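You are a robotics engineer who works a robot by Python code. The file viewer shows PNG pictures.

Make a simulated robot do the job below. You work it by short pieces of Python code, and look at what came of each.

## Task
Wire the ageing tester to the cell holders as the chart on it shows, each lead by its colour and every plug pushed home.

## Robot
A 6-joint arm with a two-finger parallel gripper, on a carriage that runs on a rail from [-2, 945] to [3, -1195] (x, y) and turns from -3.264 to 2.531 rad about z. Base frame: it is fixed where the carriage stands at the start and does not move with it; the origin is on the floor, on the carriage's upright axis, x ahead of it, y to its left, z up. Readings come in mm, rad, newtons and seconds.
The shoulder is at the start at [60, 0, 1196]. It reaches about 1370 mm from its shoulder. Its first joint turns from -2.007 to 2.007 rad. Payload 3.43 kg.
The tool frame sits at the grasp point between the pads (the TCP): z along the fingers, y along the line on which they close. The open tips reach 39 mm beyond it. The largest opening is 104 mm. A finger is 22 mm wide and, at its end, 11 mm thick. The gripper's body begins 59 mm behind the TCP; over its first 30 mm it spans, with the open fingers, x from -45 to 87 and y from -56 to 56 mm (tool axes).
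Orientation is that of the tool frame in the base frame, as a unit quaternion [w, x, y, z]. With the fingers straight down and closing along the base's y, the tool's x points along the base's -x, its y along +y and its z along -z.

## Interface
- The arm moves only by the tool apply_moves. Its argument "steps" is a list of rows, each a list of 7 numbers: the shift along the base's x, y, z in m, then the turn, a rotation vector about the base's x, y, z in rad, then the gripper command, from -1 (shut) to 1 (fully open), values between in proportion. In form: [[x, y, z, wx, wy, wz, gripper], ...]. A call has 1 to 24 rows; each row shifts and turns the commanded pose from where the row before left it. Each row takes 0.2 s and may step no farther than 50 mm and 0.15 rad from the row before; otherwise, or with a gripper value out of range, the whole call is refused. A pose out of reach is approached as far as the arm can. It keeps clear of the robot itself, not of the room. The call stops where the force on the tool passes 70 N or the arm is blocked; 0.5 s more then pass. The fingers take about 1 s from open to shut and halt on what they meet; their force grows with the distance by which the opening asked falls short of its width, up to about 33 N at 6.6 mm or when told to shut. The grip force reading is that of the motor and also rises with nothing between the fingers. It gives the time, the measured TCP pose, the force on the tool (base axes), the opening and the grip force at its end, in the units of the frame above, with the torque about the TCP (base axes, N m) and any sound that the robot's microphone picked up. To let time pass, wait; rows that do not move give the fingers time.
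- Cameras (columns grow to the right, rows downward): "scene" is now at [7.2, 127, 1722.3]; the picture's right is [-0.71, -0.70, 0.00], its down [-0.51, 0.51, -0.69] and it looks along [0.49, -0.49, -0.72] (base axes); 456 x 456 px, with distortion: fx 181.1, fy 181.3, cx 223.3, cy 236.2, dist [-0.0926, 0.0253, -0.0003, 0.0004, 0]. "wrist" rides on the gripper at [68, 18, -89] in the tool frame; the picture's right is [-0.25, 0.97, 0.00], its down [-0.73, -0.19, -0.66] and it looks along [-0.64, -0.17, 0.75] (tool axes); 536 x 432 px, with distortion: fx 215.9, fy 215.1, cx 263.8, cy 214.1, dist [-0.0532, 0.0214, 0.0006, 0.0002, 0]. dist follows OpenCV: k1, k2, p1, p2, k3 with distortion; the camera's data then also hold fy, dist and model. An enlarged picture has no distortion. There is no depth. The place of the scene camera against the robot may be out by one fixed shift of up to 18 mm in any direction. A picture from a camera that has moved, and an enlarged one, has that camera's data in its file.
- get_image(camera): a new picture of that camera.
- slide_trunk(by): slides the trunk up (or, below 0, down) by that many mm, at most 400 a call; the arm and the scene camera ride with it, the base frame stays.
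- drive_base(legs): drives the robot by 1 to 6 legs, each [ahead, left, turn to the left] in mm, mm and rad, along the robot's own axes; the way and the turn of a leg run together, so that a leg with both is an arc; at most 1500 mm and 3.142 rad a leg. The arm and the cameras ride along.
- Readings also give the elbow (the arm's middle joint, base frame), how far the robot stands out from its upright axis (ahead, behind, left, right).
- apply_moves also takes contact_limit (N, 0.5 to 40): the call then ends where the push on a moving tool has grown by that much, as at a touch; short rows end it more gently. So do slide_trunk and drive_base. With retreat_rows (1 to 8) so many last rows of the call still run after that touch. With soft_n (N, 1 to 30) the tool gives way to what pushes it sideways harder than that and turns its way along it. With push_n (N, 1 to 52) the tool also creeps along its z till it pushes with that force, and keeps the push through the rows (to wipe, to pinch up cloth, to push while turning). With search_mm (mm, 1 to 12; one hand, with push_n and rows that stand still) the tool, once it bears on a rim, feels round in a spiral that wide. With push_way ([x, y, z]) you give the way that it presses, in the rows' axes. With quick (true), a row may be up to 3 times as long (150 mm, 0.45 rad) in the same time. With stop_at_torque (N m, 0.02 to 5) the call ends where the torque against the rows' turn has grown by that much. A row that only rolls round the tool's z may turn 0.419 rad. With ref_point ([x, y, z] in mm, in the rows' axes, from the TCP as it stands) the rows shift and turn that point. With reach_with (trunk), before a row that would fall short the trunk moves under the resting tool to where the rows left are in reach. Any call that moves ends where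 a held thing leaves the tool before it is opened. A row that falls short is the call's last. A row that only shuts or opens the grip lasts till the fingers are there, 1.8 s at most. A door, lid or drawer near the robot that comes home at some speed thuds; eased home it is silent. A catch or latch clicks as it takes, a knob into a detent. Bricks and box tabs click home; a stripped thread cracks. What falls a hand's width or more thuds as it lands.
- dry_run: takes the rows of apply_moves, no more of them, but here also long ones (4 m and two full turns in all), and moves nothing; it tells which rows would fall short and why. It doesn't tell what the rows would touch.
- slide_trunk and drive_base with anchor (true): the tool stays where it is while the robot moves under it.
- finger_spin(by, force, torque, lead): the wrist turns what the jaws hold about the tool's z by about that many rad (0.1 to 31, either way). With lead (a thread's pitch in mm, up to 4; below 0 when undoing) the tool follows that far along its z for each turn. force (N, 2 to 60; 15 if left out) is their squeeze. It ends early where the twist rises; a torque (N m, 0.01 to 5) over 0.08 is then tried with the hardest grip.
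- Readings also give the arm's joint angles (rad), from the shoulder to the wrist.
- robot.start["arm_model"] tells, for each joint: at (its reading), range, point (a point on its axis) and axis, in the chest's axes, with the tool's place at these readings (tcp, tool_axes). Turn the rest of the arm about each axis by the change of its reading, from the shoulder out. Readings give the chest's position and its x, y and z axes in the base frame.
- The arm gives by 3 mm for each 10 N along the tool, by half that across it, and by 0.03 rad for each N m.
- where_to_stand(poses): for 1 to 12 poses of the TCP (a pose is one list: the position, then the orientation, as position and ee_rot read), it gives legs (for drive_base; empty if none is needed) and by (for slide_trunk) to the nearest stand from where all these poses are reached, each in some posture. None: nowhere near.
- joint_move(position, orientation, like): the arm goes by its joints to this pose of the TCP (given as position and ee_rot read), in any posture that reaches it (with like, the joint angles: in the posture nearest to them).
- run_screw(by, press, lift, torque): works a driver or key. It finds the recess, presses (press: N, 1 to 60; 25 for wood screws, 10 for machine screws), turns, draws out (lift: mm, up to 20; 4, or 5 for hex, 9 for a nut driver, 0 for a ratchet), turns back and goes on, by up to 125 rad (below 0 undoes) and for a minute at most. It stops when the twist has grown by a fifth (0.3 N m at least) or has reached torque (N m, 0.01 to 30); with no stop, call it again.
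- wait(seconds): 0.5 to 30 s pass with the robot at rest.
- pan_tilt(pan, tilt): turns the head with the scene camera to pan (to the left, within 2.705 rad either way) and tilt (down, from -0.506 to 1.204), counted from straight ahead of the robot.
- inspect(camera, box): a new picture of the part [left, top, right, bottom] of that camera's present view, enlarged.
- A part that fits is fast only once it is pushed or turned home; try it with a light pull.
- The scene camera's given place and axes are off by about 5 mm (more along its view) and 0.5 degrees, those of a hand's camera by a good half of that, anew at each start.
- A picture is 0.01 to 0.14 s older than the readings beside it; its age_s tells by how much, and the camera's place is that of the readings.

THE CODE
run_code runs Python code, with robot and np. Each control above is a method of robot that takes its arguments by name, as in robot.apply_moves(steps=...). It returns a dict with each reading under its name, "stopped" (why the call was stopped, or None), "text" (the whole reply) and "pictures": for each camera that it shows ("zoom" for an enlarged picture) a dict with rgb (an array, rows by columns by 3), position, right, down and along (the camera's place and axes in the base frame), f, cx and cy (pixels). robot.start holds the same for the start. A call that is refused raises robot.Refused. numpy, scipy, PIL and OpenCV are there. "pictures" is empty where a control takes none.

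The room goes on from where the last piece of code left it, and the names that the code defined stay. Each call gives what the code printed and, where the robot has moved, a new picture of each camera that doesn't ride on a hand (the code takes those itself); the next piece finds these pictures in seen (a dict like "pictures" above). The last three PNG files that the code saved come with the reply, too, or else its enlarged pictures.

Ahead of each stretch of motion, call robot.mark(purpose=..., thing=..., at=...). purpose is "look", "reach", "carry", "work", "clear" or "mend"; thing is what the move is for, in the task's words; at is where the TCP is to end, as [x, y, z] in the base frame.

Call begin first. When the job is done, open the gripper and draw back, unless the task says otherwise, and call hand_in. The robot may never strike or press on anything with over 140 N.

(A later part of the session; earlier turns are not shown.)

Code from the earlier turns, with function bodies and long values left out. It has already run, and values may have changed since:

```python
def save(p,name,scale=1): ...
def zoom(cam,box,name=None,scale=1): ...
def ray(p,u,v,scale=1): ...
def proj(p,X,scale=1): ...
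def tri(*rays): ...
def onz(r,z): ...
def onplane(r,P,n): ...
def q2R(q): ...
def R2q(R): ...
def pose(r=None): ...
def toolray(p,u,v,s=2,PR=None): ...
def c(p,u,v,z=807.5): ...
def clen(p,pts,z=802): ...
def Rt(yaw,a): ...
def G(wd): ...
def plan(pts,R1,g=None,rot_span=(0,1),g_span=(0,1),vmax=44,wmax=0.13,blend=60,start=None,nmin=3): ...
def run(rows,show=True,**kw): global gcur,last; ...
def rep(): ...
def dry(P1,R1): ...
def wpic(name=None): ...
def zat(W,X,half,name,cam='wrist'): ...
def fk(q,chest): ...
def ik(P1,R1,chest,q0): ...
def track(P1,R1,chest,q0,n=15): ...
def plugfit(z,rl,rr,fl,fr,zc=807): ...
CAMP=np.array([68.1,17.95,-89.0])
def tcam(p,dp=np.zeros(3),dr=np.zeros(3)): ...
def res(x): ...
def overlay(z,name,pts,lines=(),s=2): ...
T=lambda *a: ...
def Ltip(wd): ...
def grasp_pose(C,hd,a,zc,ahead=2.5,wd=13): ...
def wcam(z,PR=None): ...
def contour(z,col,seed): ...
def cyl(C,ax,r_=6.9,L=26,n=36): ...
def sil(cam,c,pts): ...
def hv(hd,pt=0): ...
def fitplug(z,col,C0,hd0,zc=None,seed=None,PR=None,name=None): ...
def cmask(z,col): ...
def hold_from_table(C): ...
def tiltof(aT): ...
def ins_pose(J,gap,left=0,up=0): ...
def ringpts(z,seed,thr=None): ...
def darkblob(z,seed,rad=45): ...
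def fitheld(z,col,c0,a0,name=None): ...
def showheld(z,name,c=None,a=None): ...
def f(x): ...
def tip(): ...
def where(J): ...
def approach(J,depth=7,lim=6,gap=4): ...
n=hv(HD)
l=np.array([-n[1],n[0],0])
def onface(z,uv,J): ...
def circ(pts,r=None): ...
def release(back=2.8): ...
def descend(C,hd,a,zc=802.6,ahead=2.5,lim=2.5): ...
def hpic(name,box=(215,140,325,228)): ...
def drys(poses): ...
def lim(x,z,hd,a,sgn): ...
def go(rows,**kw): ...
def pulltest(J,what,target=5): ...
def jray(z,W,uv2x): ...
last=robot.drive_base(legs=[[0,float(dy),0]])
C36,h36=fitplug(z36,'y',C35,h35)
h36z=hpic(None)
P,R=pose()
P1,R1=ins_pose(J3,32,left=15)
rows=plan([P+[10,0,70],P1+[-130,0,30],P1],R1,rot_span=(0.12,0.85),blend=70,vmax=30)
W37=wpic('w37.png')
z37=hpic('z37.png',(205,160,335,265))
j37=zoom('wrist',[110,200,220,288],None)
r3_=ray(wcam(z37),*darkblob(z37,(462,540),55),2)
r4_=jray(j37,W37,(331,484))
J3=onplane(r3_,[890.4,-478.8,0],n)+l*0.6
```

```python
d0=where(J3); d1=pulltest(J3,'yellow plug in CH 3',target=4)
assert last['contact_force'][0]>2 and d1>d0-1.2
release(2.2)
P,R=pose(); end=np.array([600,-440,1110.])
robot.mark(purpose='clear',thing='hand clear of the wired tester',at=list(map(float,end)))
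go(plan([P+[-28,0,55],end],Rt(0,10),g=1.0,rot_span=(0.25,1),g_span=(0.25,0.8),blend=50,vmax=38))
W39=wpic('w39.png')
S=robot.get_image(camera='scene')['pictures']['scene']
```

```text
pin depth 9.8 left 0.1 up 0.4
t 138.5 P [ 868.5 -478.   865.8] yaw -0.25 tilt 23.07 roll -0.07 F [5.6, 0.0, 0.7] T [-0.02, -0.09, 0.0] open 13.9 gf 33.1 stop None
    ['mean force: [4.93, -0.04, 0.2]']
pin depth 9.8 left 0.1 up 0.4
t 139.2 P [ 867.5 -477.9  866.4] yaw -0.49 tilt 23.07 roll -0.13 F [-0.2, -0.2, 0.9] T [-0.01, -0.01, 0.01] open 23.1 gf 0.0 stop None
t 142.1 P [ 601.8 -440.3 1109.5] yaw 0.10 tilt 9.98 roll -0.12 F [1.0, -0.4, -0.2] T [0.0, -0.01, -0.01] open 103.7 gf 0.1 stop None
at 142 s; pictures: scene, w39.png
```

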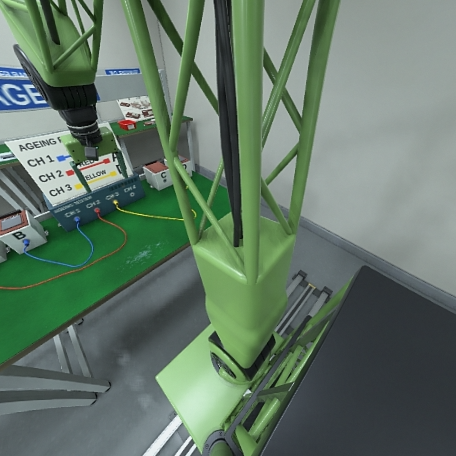

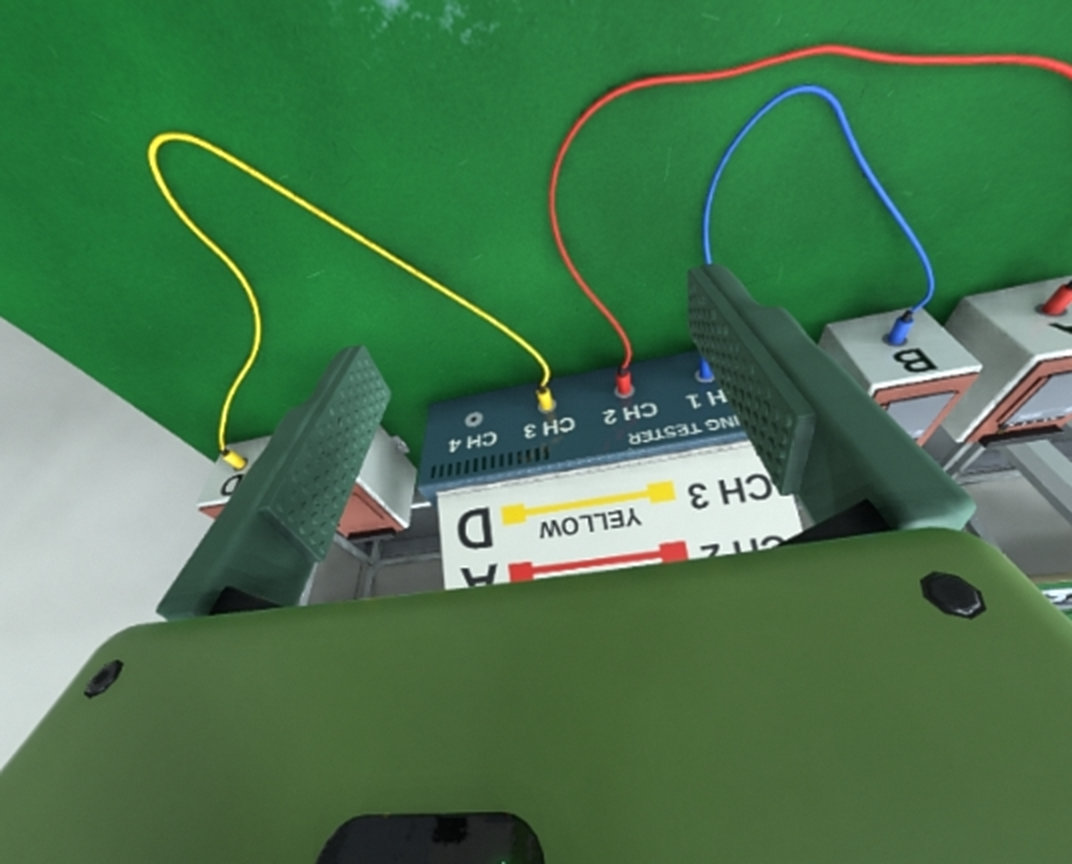

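```python
a=zoom('wrist',[255,160,365,230],'e1.png',2)
b=zoom('wrist',[430,125,536,200],'e2.png',2)
c_=zoom('wrist',[90,205,150,255],'e3.png',2)
```

```text
at 142 s; pictures: e1.png, e2.png, e3.png
```

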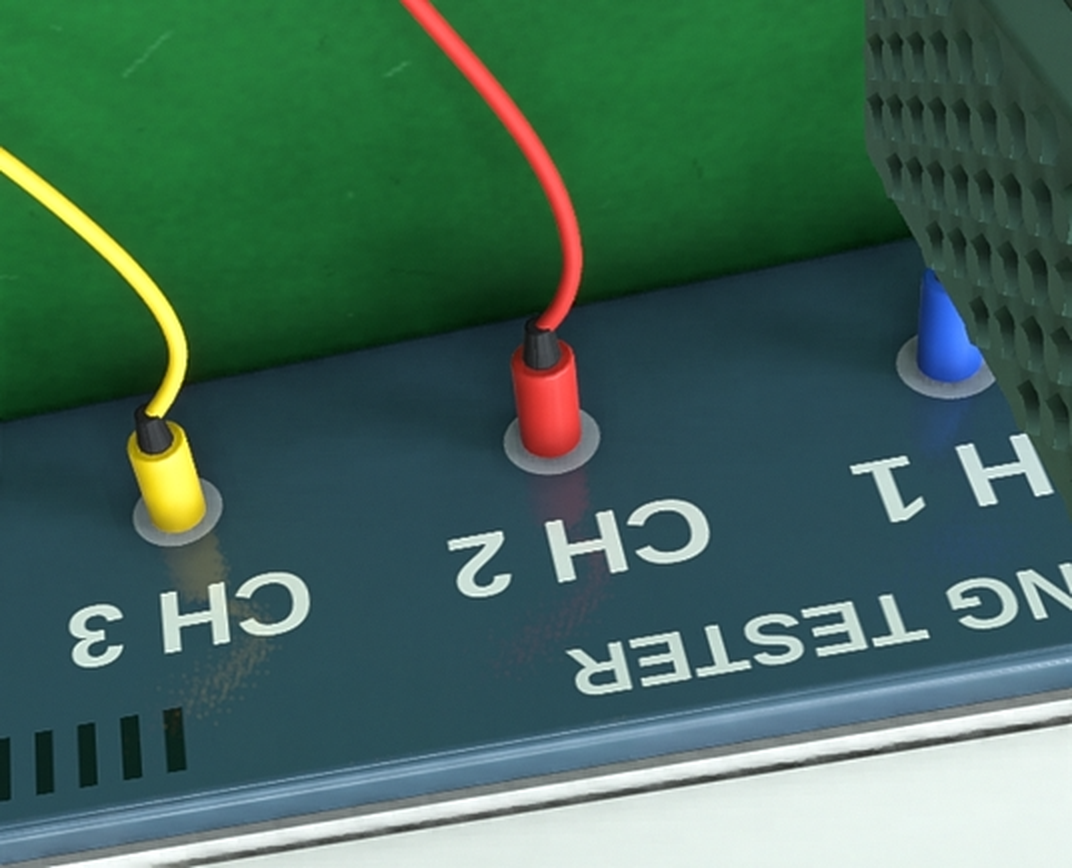

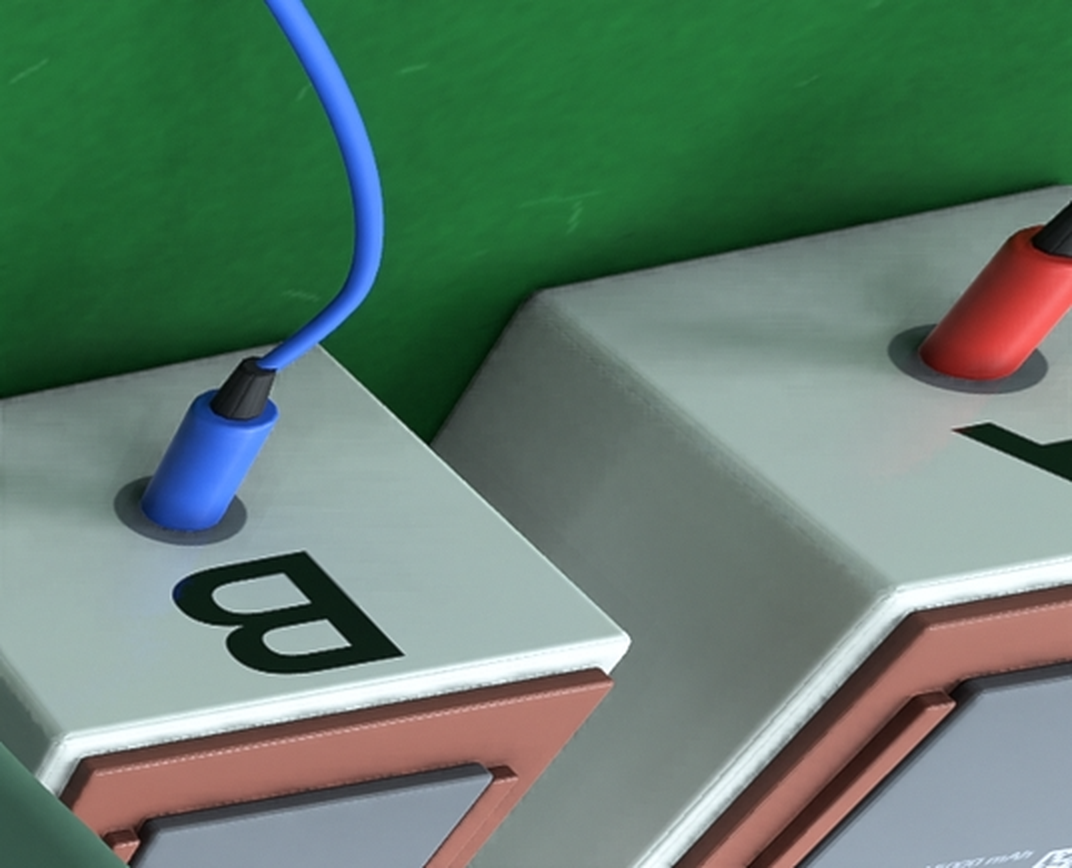

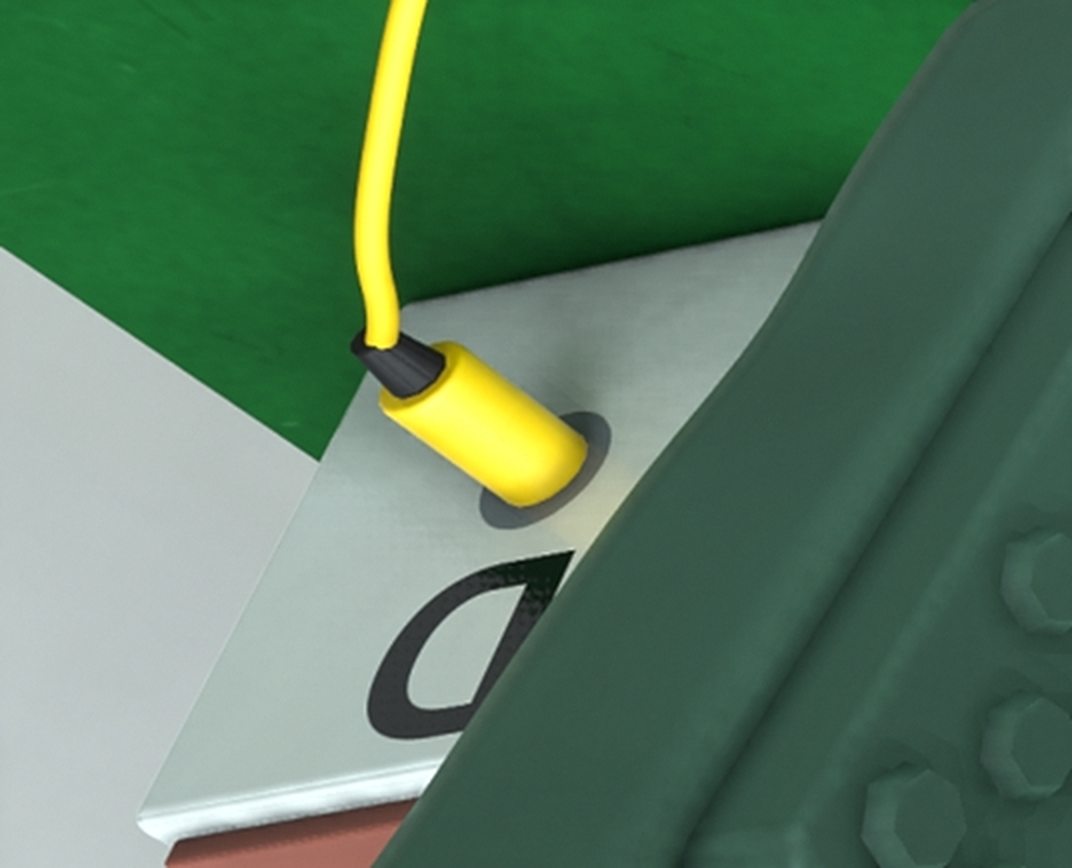

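Request:
hand_in()

```text
Handed in.
```

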